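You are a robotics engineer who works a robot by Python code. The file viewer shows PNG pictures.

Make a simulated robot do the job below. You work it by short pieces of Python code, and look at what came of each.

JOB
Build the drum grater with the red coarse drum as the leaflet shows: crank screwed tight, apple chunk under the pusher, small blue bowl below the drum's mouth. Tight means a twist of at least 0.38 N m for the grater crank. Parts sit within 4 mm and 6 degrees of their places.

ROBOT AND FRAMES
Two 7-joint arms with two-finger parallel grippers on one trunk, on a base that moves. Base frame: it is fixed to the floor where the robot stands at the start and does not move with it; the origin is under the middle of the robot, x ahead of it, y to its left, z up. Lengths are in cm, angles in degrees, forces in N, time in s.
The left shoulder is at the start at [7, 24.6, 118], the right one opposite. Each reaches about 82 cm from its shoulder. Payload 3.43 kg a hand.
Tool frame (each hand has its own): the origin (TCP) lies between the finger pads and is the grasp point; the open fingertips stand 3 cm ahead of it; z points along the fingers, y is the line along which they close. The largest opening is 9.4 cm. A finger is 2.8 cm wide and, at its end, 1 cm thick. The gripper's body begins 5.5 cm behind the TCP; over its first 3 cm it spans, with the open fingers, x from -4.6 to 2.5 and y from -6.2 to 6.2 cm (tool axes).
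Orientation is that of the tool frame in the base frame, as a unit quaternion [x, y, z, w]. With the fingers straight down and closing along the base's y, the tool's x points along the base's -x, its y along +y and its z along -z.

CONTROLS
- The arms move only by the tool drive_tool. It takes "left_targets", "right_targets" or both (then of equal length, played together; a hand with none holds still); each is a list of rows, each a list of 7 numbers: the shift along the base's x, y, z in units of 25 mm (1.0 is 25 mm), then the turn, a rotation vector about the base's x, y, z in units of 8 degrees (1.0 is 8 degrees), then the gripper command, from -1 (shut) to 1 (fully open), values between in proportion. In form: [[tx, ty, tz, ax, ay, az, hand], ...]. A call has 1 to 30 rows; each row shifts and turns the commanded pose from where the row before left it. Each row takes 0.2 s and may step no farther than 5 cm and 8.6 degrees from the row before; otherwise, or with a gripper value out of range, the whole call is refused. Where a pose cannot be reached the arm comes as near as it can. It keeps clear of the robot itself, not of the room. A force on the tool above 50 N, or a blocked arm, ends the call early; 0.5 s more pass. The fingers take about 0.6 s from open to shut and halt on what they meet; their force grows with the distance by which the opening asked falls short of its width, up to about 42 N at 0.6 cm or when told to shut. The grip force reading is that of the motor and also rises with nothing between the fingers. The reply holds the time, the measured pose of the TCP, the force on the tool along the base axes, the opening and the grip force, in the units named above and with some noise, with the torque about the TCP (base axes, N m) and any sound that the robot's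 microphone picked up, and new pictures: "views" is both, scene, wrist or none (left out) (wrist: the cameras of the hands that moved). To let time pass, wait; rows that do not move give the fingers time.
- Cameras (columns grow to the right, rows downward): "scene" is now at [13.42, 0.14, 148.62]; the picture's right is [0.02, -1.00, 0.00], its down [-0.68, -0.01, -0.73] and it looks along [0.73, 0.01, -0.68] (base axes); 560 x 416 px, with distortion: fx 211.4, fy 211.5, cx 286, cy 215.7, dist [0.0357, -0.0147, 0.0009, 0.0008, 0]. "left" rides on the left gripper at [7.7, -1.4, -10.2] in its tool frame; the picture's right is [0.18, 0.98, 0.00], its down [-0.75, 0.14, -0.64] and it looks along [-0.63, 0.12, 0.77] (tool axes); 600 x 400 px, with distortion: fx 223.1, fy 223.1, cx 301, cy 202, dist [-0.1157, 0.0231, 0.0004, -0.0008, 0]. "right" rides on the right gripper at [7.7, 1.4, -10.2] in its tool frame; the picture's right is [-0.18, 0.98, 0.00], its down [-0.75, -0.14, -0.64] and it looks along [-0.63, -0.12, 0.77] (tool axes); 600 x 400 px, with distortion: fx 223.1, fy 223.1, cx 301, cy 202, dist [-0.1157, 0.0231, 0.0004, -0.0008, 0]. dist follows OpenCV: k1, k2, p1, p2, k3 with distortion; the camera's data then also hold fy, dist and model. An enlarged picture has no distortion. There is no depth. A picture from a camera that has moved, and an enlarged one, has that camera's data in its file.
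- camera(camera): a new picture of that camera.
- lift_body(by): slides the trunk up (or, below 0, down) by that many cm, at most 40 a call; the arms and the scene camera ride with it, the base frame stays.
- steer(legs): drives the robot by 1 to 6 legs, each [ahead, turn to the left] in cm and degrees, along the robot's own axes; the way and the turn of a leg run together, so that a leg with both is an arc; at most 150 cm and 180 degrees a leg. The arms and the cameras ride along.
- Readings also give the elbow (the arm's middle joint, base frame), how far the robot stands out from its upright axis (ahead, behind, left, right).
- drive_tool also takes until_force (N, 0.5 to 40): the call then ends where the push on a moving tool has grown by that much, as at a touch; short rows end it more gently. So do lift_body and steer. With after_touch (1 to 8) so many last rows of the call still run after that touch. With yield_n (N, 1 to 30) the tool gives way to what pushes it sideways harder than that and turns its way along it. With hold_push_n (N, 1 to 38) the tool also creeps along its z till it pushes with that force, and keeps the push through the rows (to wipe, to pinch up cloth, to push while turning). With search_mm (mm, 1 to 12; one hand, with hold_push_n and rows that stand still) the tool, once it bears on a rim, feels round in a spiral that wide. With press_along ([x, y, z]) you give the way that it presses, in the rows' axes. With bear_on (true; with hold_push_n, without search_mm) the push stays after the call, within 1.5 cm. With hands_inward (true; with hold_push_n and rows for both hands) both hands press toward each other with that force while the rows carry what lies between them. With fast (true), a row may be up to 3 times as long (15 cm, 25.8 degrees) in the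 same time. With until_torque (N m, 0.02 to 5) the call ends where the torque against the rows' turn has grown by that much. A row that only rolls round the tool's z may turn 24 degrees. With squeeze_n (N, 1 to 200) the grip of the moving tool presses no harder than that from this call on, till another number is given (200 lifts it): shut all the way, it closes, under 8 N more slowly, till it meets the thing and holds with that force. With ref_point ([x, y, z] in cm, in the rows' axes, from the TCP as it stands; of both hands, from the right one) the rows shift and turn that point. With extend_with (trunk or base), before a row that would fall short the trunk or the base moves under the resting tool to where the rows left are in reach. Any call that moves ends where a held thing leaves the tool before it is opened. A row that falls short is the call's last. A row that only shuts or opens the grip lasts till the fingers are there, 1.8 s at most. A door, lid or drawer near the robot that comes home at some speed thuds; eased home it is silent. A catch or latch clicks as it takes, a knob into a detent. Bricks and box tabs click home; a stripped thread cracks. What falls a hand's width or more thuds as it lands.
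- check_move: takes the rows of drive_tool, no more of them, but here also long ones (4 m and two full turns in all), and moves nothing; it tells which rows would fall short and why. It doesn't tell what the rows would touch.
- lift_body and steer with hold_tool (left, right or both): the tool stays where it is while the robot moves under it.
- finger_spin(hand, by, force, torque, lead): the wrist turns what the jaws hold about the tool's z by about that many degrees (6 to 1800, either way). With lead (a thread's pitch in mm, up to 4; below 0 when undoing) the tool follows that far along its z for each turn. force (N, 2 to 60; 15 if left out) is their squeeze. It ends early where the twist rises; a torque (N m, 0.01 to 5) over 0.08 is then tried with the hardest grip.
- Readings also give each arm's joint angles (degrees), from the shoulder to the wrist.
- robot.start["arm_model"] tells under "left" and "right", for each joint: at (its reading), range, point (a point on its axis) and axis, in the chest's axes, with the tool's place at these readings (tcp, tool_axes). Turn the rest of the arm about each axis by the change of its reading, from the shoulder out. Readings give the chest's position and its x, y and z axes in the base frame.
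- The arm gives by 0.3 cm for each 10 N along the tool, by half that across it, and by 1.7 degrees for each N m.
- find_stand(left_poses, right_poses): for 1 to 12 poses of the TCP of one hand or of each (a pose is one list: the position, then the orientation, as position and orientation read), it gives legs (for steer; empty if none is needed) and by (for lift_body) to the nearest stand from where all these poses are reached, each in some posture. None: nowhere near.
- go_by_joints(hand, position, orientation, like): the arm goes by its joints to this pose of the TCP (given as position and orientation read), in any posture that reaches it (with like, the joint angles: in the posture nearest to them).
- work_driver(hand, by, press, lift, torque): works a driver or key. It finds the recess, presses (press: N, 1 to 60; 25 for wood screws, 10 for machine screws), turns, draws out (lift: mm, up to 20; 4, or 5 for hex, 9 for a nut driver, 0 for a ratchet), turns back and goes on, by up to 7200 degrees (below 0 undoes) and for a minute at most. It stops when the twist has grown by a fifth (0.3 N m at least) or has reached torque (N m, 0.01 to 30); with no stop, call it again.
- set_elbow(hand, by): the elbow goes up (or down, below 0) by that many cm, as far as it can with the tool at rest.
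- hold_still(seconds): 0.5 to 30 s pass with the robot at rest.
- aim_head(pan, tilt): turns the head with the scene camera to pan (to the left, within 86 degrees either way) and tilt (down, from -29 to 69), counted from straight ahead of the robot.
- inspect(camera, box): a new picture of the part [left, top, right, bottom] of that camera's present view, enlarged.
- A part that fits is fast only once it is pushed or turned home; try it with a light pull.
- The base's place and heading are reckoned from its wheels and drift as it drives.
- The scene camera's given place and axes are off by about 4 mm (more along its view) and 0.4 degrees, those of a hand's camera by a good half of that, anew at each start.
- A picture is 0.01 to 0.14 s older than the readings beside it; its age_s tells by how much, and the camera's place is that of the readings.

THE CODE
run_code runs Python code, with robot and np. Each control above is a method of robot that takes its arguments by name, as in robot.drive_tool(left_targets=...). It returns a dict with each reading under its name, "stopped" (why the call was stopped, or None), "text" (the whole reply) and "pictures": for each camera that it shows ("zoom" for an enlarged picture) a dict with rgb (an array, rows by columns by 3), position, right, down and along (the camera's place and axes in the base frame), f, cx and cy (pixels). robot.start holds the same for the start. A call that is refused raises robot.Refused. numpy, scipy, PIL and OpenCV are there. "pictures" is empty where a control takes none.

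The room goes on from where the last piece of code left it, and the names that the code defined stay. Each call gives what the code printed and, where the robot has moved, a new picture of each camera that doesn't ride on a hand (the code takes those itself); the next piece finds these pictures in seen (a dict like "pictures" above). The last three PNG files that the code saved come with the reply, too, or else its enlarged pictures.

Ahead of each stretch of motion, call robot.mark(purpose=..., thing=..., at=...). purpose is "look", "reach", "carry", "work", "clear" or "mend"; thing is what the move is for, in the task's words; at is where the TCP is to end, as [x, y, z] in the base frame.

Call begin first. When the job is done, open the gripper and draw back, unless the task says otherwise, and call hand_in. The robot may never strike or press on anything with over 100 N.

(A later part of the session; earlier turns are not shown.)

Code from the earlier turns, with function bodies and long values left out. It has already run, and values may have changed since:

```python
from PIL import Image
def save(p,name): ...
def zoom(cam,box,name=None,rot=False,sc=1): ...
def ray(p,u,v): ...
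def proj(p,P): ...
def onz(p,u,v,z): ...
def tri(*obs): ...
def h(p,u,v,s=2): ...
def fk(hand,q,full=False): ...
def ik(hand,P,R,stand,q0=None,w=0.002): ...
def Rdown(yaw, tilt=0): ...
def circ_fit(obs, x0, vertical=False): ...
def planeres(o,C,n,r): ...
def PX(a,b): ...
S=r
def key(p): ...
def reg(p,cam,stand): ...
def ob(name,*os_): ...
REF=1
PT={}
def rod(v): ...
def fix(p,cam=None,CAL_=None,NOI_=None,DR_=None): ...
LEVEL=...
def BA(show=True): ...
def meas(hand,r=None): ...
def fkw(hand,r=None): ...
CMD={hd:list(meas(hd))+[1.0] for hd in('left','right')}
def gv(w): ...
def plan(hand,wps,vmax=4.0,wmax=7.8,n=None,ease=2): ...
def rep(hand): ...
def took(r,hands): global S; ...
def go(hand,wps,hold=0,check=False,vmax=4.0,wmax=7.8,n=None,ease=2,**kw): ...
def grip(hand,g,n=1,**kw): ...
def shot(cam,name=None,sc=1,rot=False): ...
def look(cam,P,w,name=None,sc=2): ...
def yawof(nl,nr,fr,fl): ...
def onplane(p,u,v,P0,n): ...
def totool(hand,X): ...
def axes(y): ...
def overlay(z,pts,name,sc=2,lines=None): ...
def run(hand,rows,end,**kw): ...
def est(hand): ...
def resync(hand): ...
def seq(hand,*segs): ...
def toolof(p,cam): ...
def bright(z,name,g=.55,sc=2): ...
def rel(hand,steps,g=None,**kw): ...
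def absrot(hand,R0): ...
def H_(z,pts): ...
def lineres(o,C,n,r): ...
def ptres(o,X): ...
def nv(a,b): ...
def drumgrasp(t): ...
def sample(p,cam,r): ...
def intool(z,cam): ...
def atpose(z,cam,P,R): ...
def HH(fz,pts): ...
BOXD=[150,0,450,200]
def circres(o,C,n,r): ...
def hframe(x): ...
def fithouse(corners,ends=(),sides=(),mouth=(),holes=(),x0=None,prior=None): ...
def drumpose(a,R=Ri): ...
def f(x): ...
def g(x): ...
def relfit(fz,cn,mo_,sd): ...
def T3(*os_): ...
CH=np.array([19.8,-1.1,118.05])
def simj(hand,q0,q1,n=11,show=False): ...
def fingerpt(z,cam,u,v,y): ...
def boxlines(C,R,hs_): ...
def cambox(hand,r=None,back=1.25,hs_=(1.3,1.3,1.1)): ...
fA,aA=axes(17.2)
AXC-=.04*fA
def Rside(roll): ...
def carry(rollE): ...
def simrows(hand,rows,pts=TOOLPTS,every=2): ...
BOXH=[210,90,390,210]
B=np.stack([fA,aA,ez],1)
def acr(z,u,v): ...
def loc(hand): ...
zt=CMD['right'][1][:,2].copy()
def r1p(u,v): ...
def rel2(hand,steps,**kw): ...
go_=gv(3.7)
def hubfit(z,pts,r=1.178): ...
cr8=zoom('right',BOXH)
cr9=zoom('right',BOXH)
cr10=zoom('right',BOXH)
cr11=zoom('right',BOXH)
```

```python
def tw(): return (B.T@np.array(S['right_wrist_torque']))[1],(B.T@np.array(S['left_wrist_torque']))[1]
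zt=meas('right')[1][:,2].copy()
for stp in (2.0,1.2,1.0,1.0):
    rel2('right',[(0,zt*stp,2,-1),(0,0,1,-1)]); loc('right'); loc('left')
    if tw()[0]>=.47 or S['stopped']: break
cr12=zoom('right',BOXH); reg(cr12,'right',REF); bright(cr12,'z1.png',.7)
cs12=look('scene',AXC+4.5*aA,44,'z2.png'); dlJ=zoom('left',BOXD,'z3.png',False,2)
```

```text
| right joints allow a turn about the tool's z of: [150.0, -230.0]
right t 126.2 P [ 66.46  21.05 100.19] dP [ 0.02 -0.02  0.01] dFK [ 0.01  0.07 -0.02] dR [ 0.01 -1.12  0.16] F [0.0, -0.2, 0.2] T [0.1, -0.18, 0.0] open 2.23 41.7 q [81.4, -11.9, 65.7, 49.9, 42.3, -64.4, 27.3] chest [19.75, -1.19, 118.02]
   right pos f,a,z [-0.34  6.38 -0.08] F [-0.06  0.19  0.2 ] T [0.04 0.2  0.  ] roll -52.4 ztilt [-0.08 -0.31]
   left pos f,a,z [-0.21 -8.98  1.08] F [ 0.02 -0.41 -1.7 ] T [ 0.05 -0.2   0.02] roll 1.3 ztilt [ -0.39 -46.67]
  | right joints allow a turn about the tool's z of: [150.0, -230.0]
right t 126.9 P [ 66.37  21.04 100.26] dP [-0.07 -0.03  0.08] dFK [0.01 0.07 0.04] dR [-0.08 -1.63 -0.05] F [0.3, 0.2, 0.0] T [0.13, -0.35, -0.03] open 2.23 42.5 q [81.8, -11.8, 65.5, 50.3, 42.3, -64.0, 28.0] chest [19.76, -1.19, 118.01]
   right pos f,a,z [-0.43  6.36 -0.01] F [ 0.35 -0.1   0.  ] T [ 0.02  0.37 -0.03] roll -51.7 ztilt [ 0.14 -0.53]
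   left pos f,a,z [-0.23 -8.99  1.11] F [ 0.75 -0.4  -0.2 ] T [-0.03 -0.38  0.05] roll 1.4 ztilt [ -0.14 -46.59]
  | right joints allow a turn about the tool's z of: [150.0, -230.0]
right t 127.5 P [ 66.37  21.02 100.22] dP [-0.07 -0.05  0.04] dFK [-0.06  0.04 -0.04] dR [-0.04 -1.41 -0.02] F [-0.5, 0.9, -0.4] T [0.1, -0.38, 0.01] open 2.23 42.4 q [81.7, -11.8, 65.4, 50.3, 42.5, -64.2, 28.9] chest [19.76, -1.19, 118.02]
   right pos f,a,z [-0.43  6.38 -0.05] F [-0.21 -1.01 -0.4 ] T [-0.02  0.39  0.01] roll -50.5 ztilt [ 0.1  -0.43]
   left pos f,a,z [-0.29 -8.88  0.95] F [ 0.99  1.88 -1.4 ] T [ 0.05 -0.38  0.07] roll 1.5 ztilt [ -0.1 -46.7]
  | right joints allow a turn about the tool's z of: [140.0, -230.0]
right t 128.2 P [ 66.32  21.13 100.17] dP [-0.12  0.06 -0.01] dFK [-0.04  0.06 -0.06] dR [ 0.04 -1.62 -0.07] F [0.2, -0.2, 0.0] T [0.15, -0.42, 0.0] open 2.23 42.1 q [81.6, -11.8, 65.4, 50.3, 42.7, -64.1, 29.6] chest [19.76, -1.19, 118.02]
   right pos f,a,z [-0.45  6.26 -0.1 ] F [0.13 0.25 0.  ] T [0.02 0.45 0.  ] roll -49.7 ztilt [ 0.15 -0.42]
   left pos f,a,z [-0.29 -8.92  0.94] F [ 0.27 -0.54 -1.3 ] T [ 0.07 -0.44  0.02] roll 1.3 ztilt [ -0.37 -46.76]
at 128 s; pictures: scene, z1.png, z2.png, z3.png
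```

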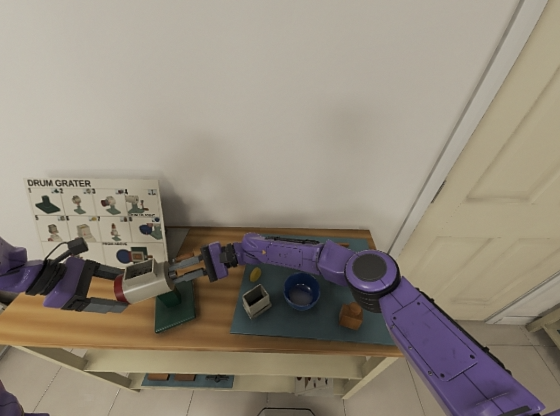

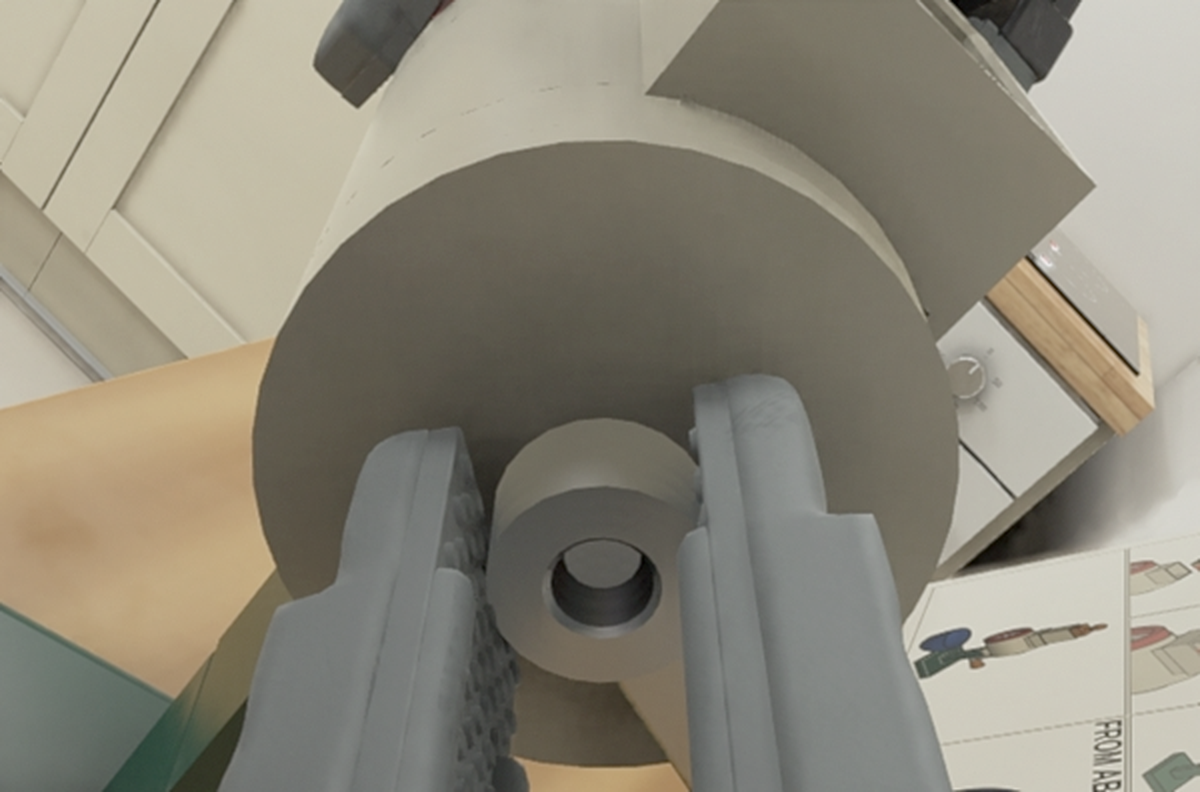

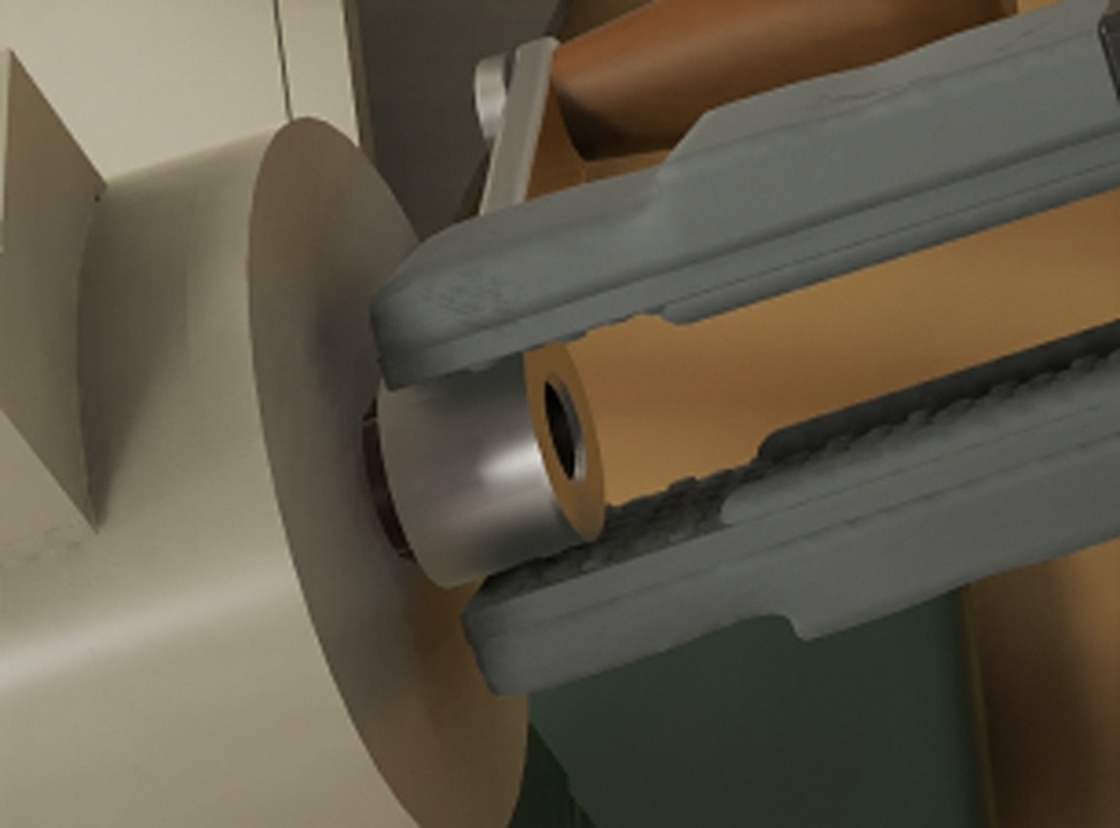

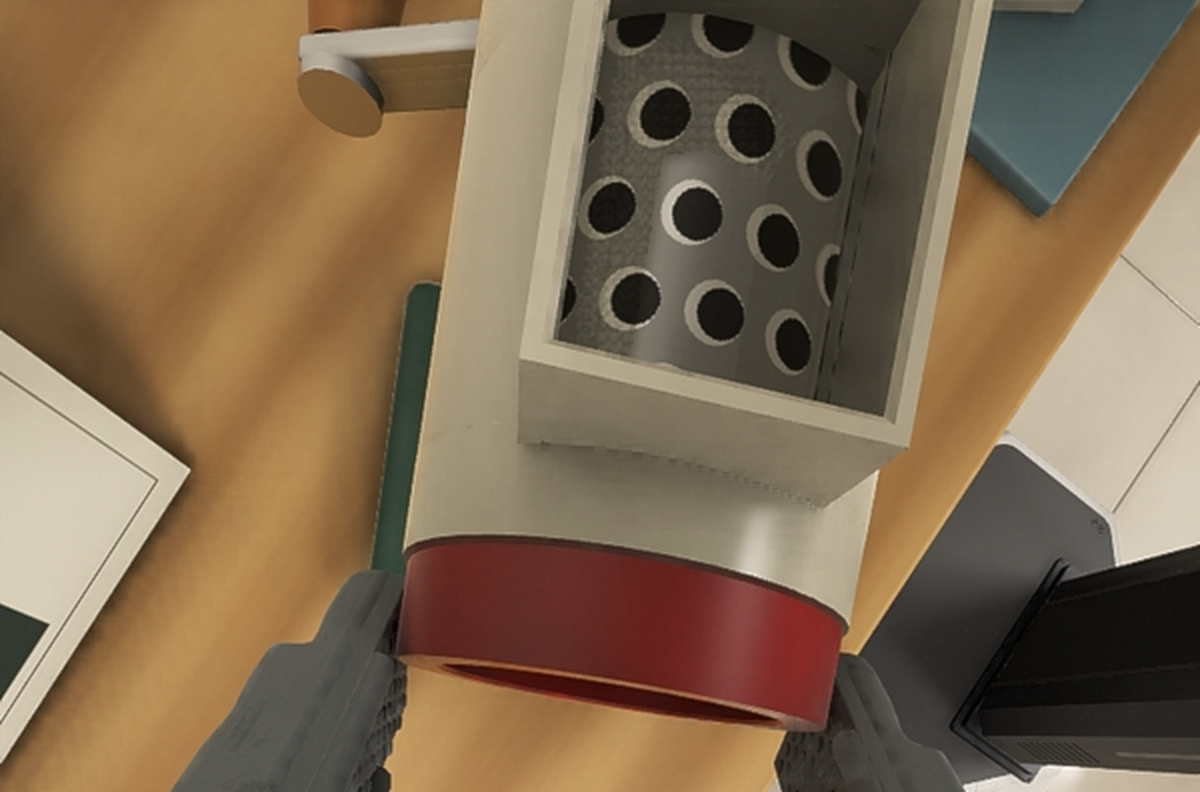

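```python
for stp in (2.0,1.5,1.5,1.5):
    rel2('right',[(0,zt*stp,2,-1),(0,0,1,-1)]); loc('right'); loc('left')
    if (tw()[0]-tw()[1])/2>=.535 or S['stopped']: break
cr12=zoom('right',BOXH); reg(cr12,'right',REF); bright(cr12,'z1.png',.7)
cs13=look('scene',AXC+4.5*aA,44,'z2.png'); dlJ=zoom('left',BOXD,'z3.png',False,2)
```

```text
| right joints allow a turn about the tool's z of: [140.0, -240.0]
right t 128.9 P [ 66.31  21.09 100.17] dP [-0.13  0.02 -0.01] dFK [-0.02  0.   -0.  ] dR [ 0.18 -1.5  -0.19] F [-0.3, 0.8, 0.2] T [0.25, -0.41, 0.01] open 2.25 42.3 q [81.8, -11.7, 65.2, 50.5, 43.1, -64.1, 31.4] chest [19.76, -1.19, 118.02]
   right pos f,a,z [-0.47  6.3  -0.1 ] F [-0.05 -0.85  0.2 ] T [0.12 0.47 0.01] roll -47.6 ztilt [ 0.27 -0.24]
   left pos f,a,z [-0.3  -8.89  0.94] F [-0.43  0.71 -0.9 ] T [ 0.09 -0.52  0.05] roll 1.3 ztilt [ -0.5  -46.61]
  | right joints allow a turn about the tool's z of: [140.0, -240.0]
right t 130.1 P [ 66.34  21.13 100.15] dP [-0.1   0.06 -0.03] dFK [-0.04  0.1  -0.05] dR [ 0.21 -1.48 -0.02] F [-1.4, -1.3, 0.8] T [0.29, -0.48, -0.04] open 2.25 41.8 q [81.7, -12.1, 65.0, 49.9, 43.4, -64.6, 33.1] chest [19.74, -1.2, 118.01]
   right pos f,a,z [-0.43  6.27 -0.12] F [-1.72  0.83  0.8 ] T [ 0.14  0.54 -0.04] roll -46.1 ztilt [ 0.1  -0.22]
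   left pos f,a,z [-0.3  -8.92  0.96] F [ 0.71 -0.62 -1.8 ] T [ 0.09 -0.53  0.27] roll 0.8 ztilt [  0.11 -46.66]
at 130 s; pictures: scene, z1.png, z2.png, z3.png
```

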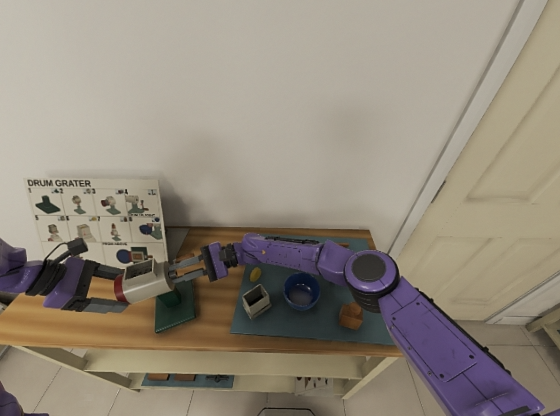

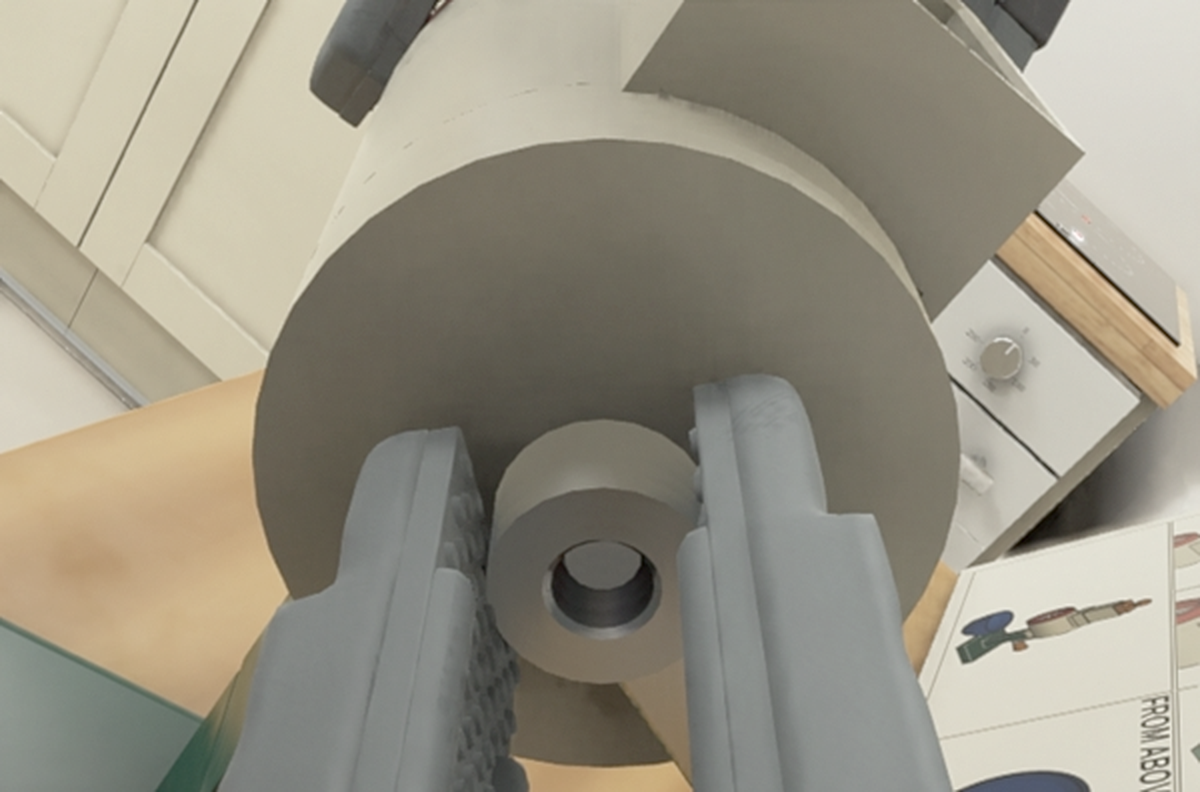

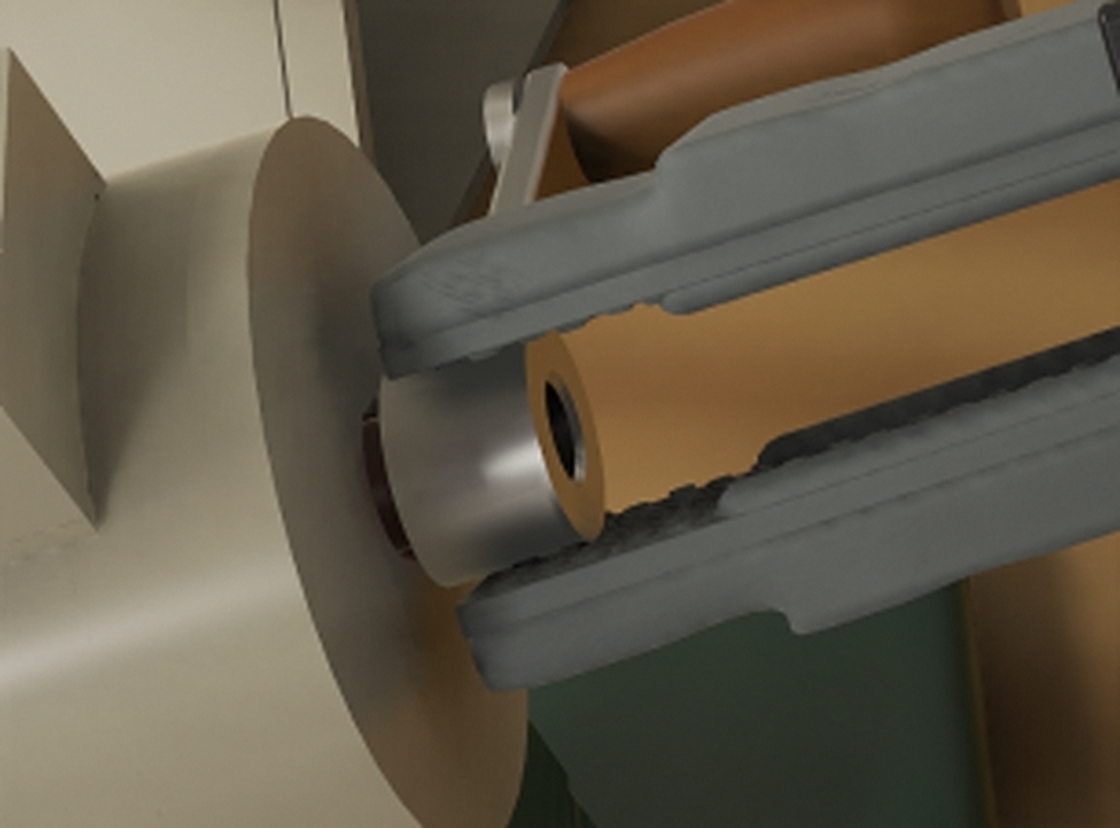

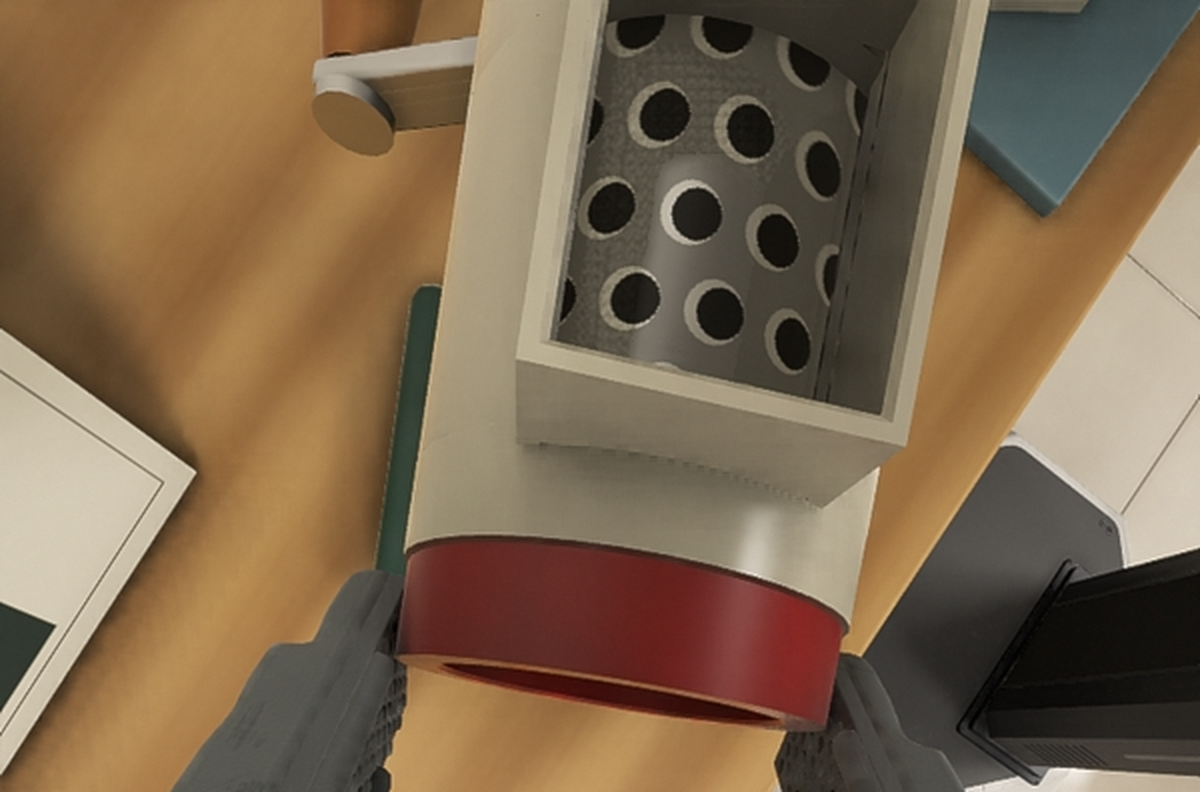

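```python
reg(dlJ,'left',REF)
X,e=tri(h(fix(dlJ),353,115),h(fix(cs13),490,126)); X=B.T@(X-AXC); print(X,e)
X2=B.T@(onplane(*h(fix(dlJ),353,115),AXC+3.1*aA,aA)-AXC); print(X2)
ang=np.degrees(np.arctan2(X[0]+.1,X[2])); print(ang)
assert 105<ang<122
robot.mark(purpose='clear',thing='red coarse drum',at=meas('left')[0].tolist())
grip('left',1); loc('right')
robot.mark(purpose='work',thing='grater crank',at=meas('right')[0].tolist())
d=180-ang-1.5
rel2('right',[(.04*aA,zt*6,1,-1),(0,zt*(d-12),4,-1),(0,zt*6,1,-1)],until_torque=.3); loc('right')
cs14=look('scene',AXC+3*aA-[0,0,3],90,'z2.png'); rr2=shot('right','z1.png',2)
```

```text
[ 6.7   2.85 -2.94] [0.21, 0.21]
[ 6.69  3.1  -3.55]
113.36503576927626
  | left_mean force: [0.42, -0.13, -1.41]
  | right_mean force: [-0.9, -0.32, 0.28]
  | left joints allow a turn about the tool's z of: [240.0, -120.0]
left t 130.6 P [ 62.01  35.65 101.31] dP [-0.08 -0.09  0.  ] dFK [-0.06 -0.02  0.01] dR [-0.34  0.33  0.4 ] F [-0.2, 0.7, 0.0] T [0.06, -0.02, 0.03] open 9.37 0.0 q [148.9, 7.9, -47.0, 117.6, 77.9, -79.6, 52.2] chest [19.72, -1.17, 118.05]
   right pos f,a,z [-0.44  6.26 -0.1 ] F [-0.95  0.04  0.28] T [ 0.02 -0.04 -0.05] roll -45.2 ztilt [-0.02 -0.38]
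  | right joints allow a turn about the tool's z of: [80.0, -300.0]
right t 132.3 P [ 66.54  21.08 100.1 ] dP [ 0.09  0.05 -0.08] dFK [0.06 0.05 0.06] dR [ 0.02 -0.45  0.19] F [2.1, 1.6, 2.9] T [0.06, -0.02, -0.11] open 2.25 42.0 q [85.1, -13.9, 58.3, 49.6, 53.8, -67.1, 96.8] chest [19.75, -1.12, 118.05]
   right pos f,a,z [-0.25  6.37 -0.17] F [ 2.48 -0.91  2.9 ] T [ 0.05  0.04 -0.11] roll 20.1 ztilt [-0.11 -0.09]
at 132 s; pictures: scene, z2.png, z1.png
```

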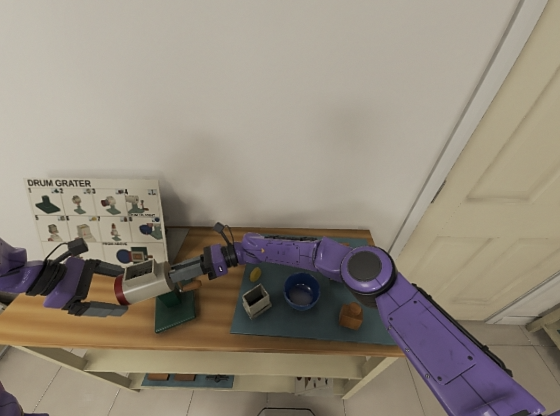

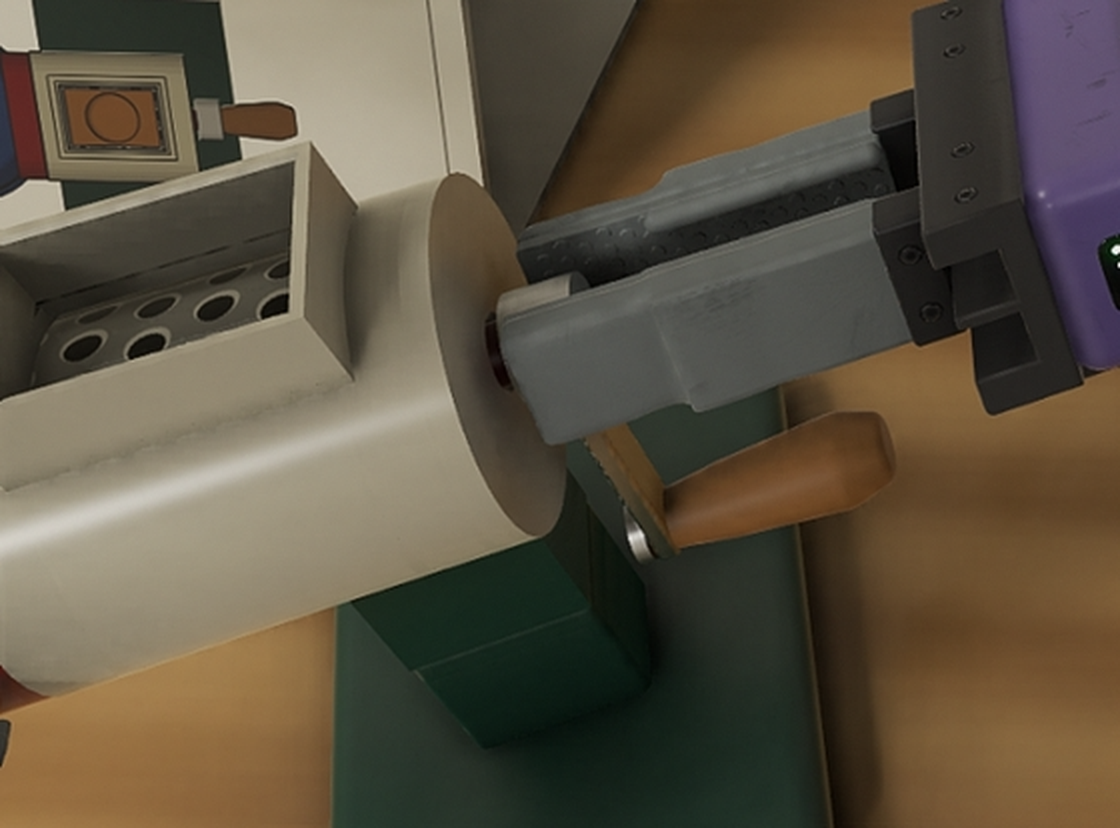

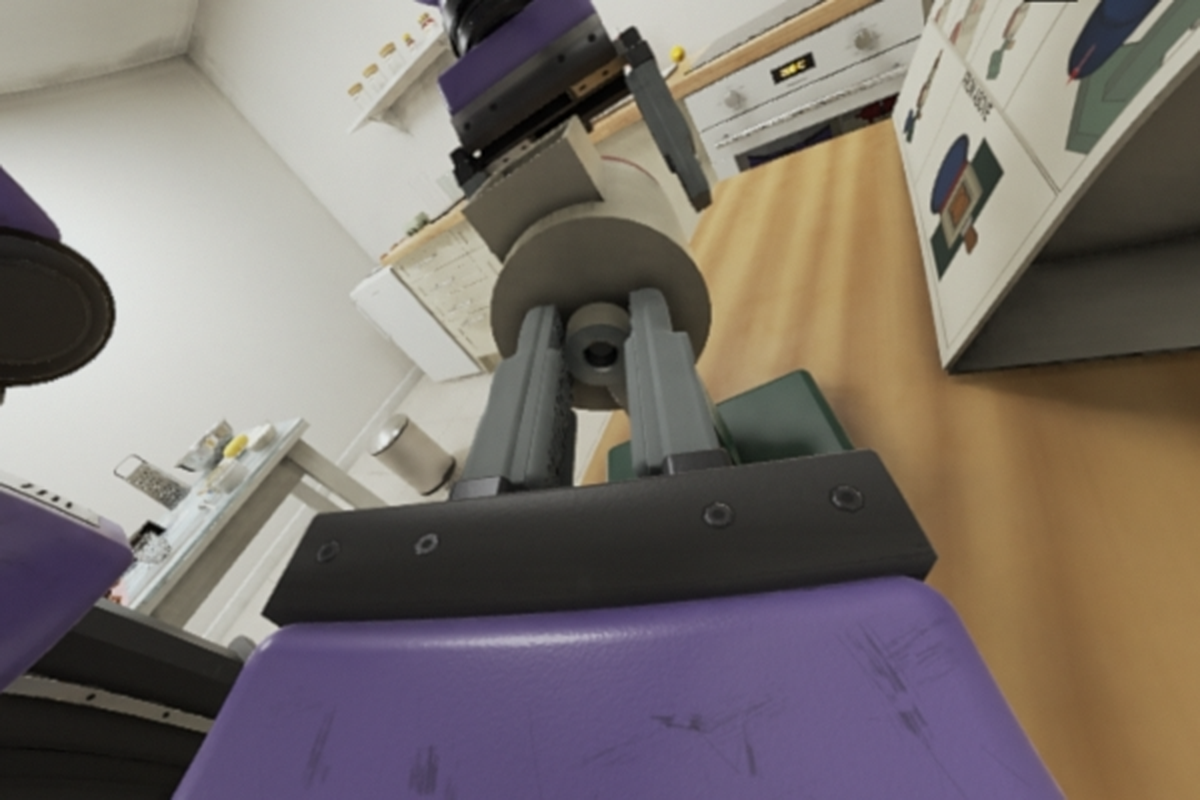

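```python
HOP=np.mean([PT[k] for k in LEVEL[1]],0); yH=yawof(PT['p_n'],PT['p_r'],PT['p_f'],PT['p_l']); print(HOP,yH)
Pr=CMD['right'][0]; Pl=CMD['left'][0]; Rl_=CMD['left'][1]
PARK=np.array([62,-40,116.])
rr_,er_=seq('right',([(None,None,gv(5))],dict(n=2,ease=0)),([(Pr+4*aA+[0,0,1.5],None,gv(5)),(Pr+14*aA+[0,0,9],None,gv(6)),(PARK,rod([0,0,np.radians(-17)])@Rside(0),1)],dict(vmax=4.5)))
rr_[0][6]=gv(5)
rl_,el_=plan('left',[(Pl-4*Rl_[:,2]+[0,0,1],None,1),(Pl+[0,0,10.5],Rdown(107,24),1),([62.5,20,111],Rdown(114,8),1),([HOP[0],HOP[1],100],Rdown(90+yH),gv(7.5))],vmax=3.6)
print(len(rr_),len(rl_))
def pad(a,b,lead=0):
    z=lambda g:[[0]*6+[g]]
    a=z(a[0][6])*lead+a; n=max(len(a),len(b)); return a+z(a[-1][6])*(n-len(a)),b+z(b[-1][6])*(n-len(b))
rl_,rr_=pad(rl_,rr_,2)
print(robot.check_move(left_targets=rl_,right_targets=rr_)['text'])
for i in range(0,len(rl_),2): print(i,Pl+2.5*np.sum(np.array(rl_)[:i+1,:3],0),Pr+2.5*np.sum(np.array(rr_)[:i+1,:3],0))
NT=AXC-1.75*aA+[0,0,5.62]
for y in (17,107):
    for z in (113,118,122,125):
        for tz in (118,125.5):
            res=[ik('left',[NT[0],NT[1],z],Rdown(y),(19.8,-1.1,-6.55,tz),q0) for q0 in ([165,0,-20,115,30,-70,y],[165,60,30,110,-20,-100,y+60])]
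            print(y,z,tz,[(q.round(0).astype(int).tolist(),round(e,2)) for q,e in res])
```

```text
[61.21  3.17 93.8 ] 30.605162437670383
19 16
left hand would fall short: row 10, 11, 12, 13, 14, 15, 16, 17, 18 (row 10: the arm would meet the robot's body; short by 2.9 cm and 3.0 degrees; another posture of the arm reaches the last pose; with extend_with the robot looks for a place from which the rows are in reach)
0 [ 62.09  35.74 101.31] [ 66.45  21.03 100.18]
2 [ 61.85  36.47 102.17] [ 66.87  19.69 100.63]
4 [ 61.49  37.72 107.51] [ 68.96  13.77 104.36]
6 [ 62.2   33.99 111.78] [ 70.59   6.89 109.41]
8 [ 62.42  27.08 111.5 ] [ 70.46  -1.66 111.72]
10 [ 62.5   20.17 111.02] [ 69.87 -10.3  113.52]
12 [ 62.32  13.64 108.9 ] [ 68.6  -18.97 114.79]
14 [ 61.85   8.04 104.87] [ 66.55 -27.54 115.59]
16 [ 61.33   3.95 100.85] [ 63.7  -35.91 115.96]
18 [ 61.21   3.17 100.  ] [ 62. -40. 116.]
17 113 118 [([170, -14, -25, 117, 39, -72, 11], np.float64(0.0)), ([170, 69, 25, 117, -27, -114, 95], np.float64(0.0))]
17 113 125.5 [([165, -4, -20, 121, 26, -54, 12], np.float64(0.0)), ([169, 69, 15, 121, -41, -98, 88], np.float64(0.0))]
17 118 118 [([170, -21, -31, 112, 49, -85, 11], np.float64(0.0)), ([170, 66, 31, 112, -18, -122, 98], np.float64(0.0))]
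17 118 125.5 [([170, -8, -22, 118, 31, -65, 13], np.float64(0.0)), ([170, 70, 22, 118, -32, -109, 93], np.float64(0.0))]
17 122 118 [([170, -23, -35, 107, 54, -95, 13], np.float64(0.0)), ([170, 63, 35, 107, -11, -128, 101], np.float64(0.0))]
17 122 125.5 [([170, -16, -27, 115, 43, -76, 10], np.float64(0.0)), ([170, 68, 27, 115, -25, -116, 96], np.float64(0.0))]
17 125 118 [([170, -23, -37, 102, 56, -102, 17], np.float64(0.12)), ([170, 60, 37, 102, -5, -133, 103], np.float64(0.0))]
17 125 125.5 [([170, -20, -31, 112, 48, -84, 10], np.float64(0.0)), ([170, 66, 31, 112, -19, -121, 98], np.float64(0.0))]
107 113 118 [([170, -14, -25, 117, 39, -72, 101], np.float64(0.0)), ([170, 57, 18, 112, -23, -104, 172], np.float64(1.96))]
107 113 125.5 [([166, -3, -19, 121, 25, -54, 102], np.float64(0.0)), ([170, 61, 10, 120, -38, -91, 172], np.float64(0.51))]
107 118 118 [([170, -21, -31, 112, 49, -85, 101], np.float64(0.0)), ([170, 53, 22, 105, -14, -112, 172], np.float64(2.74))]
107 118 125.5 [([170, -8, -22, 118, 31, -65, 103], np.float64(0.0)), ([170, 58, 16, 115, -28, -100, 172], np.float64(1.51))]
107 122 118 [([170, -23, -35, 107, 54, -95, 103], np.float64(0.0)), ([170, 49, 24, 99, -7, -118, 172], np.float64(3.28))]
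107 122 125.5 [([170, -16, -27, 115, 43, -76, 100], np.float64(0.0)), ([170, 56, 19, 110, -21, -106, 172], np.float64(2.21))]
107 125 118 [([170, -23, -37, 102, 56, -102, 107], np.float64(0.13)), ([170, 46, 25, 94, -1, -123, 172], np.float64(3.62))]
107 125 125.5 [([170, -20, -31, 112, 48, -84, 100], np.float64(0.0)), ([170, 53, 22, 106, -15, -111, 172], np.float64(2.67))]
at 132 s; pictures: scene
```

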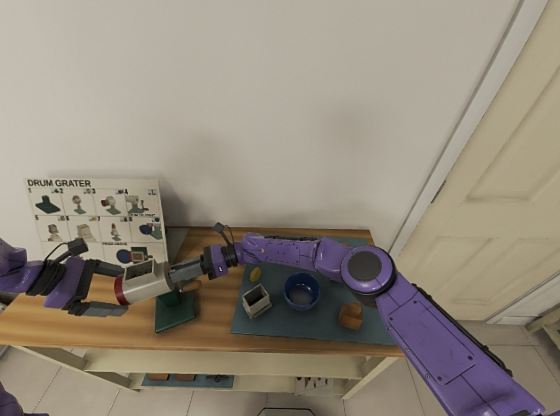

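```python
PARK=np.array([62,-40,111.])
rr_,er_=seq('right',([(None,None,gv(5))],dict(n=2,ease=0)),([(Pr+4*aA+[0,0,1.5],None,gv(5)),(Pr+14*aA+[0,0,8],None,gv(6)),(PARK,rod([0,0,np.radians(-17)])@Rside(0),1)],dict(vmax=4.5)))
rr_[0][6]=gv(5)
rl_,el_=plan('left',[(Pl-4*Rl_[:,2],None,1)],vmax=1.5)
rl_,rr_=pad(rl_,rr_,2)
t=robot.check_move(left_targets=rl_,right_targets=rr_)['text']; print(t); assert t.startswith('every')
robot.mark(purpose='clear',thing='grater crank',at=PARK.tolist())
r=robot.drive_tool(left_targets=rl_,right_targets=rr_); CMD['left']=el_; CMD['right']=er_; took(r,['left','right']); assert not r['stopped']
gs1=look('scene',AXC-[0,0,3],120,'z1.png')
robot.mark(purpose='reach',thing='hopper',at=[HOP[0],HOP[1],94])
r=robot.lift_body(by=7.5)
for hd in CMD: CMD[hd][0]=CMD[hd][0]+[0,0,7.5]
CH=CH+[0,0,7.5]; ST=(19.8,-1.1,-6.55,125.5); took(r,['left','right'])
gs2=look('scene',NT,70,'z2.png'); gr2=look('right',NT-[0,0,5],120,'z3.png'); gl2=look('left',NT,200)
go('left',[([62.5,20,111],Rdown(114,12),1),([HOP[0],HOP[1],100],Rdown(90+yH),gv(7.5))],check=True)
```

```text
every row is in reach
  | left joints allow a turn about the tool's z of: [240.0, -110.0]
  | right joints allow a turn about the tool's z of: [70.0, -290.0]
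left t 137.6 P [ 61.43  37.95 104.62] dP [0.04 0.01 0.04] dFK [-0.04  0.09  0.12] dR [-0.33  0.28  0.24] F [0.0, 0.0, 0.8] T [0.01, -0.01, 0.02] open 9.37 0.0 q [153.0, 8.1, -51.2, 115.3, 74.6, -85.1, 57.0] chest [19.73, -1.18, 118.05]
right t 137.6 P [ 61.86 -40.06 110.86] dP [-0.14 -0.06 -0.14] dFK [-0.03 -0.03 -0.09] dR [-0.23 -0.69  0.49] F [0.0, -1.4, -0.3] T [0.0, -0.04, 0.02] open 9.4 0.0 q [118.0, 74.6, 43.9, 83.0, 46.0, -113.6, 108.9] chest [19.73, -1.18, 118.05]
left t 139.1 P [ 61.41  37.95 112.09] dP [0.02 0.01 0.01] dFK [0.01 0.05 0.01] dR [-0.35  0.44  0.2 ] F [0.4, 0.3, 1.2] T [-0.06, 0.01, -0.01] open 9.37 0.1 q [152.3, 7.8, -51.3, 115.2, 75.4, -85.6, 56.8] chest [19.76, -1.19, 125.5]
right t 139.1 P [ 62.13 -40.15 118.19] dP [ 0.13 -0.15 -0.31] dFK [ 0.06 -0.01 -0.08] dR [-0.34 -0.57  0.26] F [0.1, -1.1, 0.3] T [-0.02, 0.0, -0.01] open 9.4 0.0 q [117.1, 74.7, 45.1, 82.9, 45.6, -113.4, 109.0] chest [19.76, -1.19, 125.5]
12 every row is in reach
at 139 s; pictures: scene, z1.png, z2.png, z3.png
```

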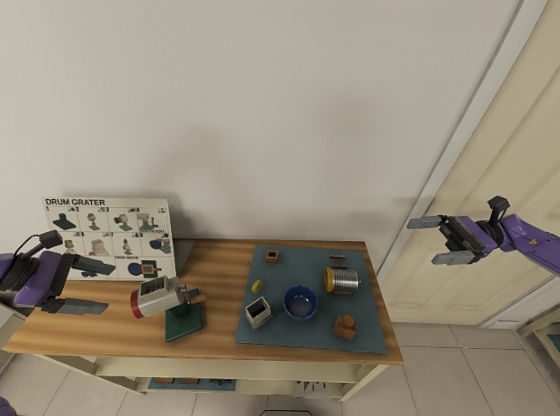

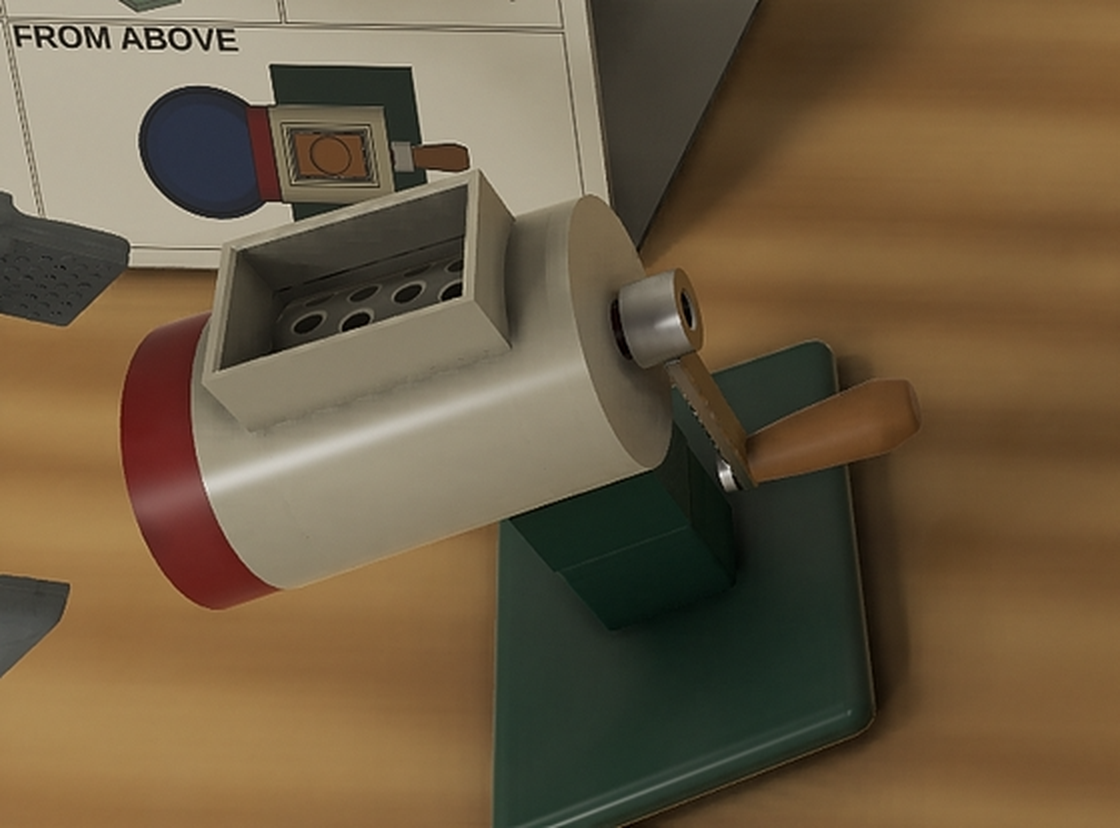

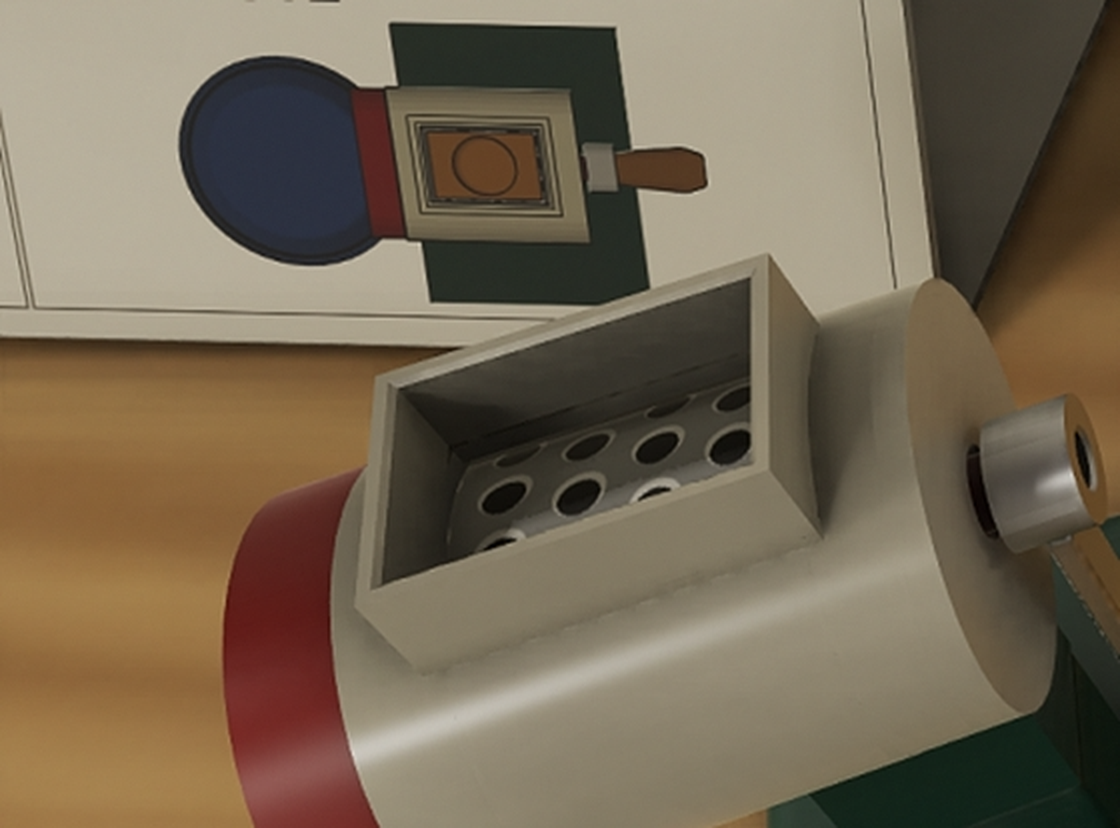

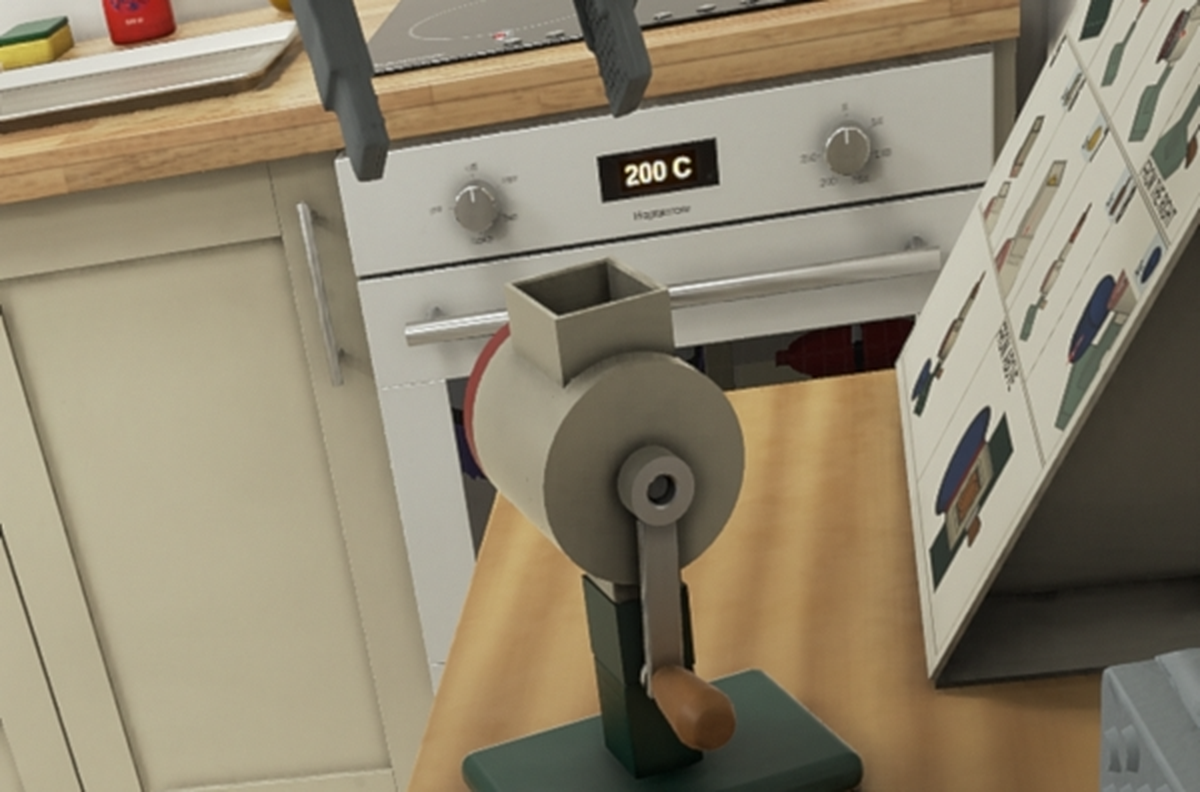

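```python
CMD['left'][1]=rod(np.radians([-.25,.25,.2]))@CMD['left'][1]
Gh=np.array([HOP[0],HOP[1],93.7])
go('left',[([62.5,20,111.5],Rdown(114,12),1),(Gh+[0,.4,6.5],Rdown(90+yH),gv(7.2)),(Gh+[0,0,3.5],None,gv(7)),(Gh,None,gv(6.5))],vmax=3.5,ease=3)
assert not S['stopped']
grip('left',-1)
BOXP=[180,40,420,240]
hp1=zoom('left',BOXP,'z1.png',False,2); reg(hp1,'left',REF); Image.fromarray(gl2['rgb']).resize((1200,792),Image.LANCZOS).save('z2.png'); hp1s=look('scene',HOP,60,'z3.png')
```

```text
| left joints allow a turn about the tool's z of: [360.0, 0.0]
left t 144.3 P [61.21  2.98 93.73] dP [-0.   -0.19  0.03] dFK [0.06 0.06 0.09] dR [0.13 0.45 0.06] F [-0.3, 0.0, -0.1] T [-0.01, -0.01, -0.05] open 6.47 0.1 q [135.7, -16.8, 18.0, 113.4, 3.0, -23.4, 160.2] chest [19.85, -1.14, 125.6]
  | left_mean force: [-0.03, 0.14, 4.56]
  | right_mean force: [-0.07, 0.01, 0.15]
  | left joints allow a turn about the tool's z of: [360.0, 0.0]
left t 145.3 P [61.25  3.2  94.04] dP [0.04 0.03 0.34] dFK [0.08 0.14 0.27] dR [ 0.2  -0.11  0.06] F [-0.1, 0.4, 5.8] T [0.27, 0.01, 0.04] open 4.22 41.7 q [136.2, -16.9, 18.0, 113.8, 3.1, -23.1, 160.1] chest [19.64, -1.22, 125.57]
at 145 s; pictures: scene, z1.png, z2.png, z3.png
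```

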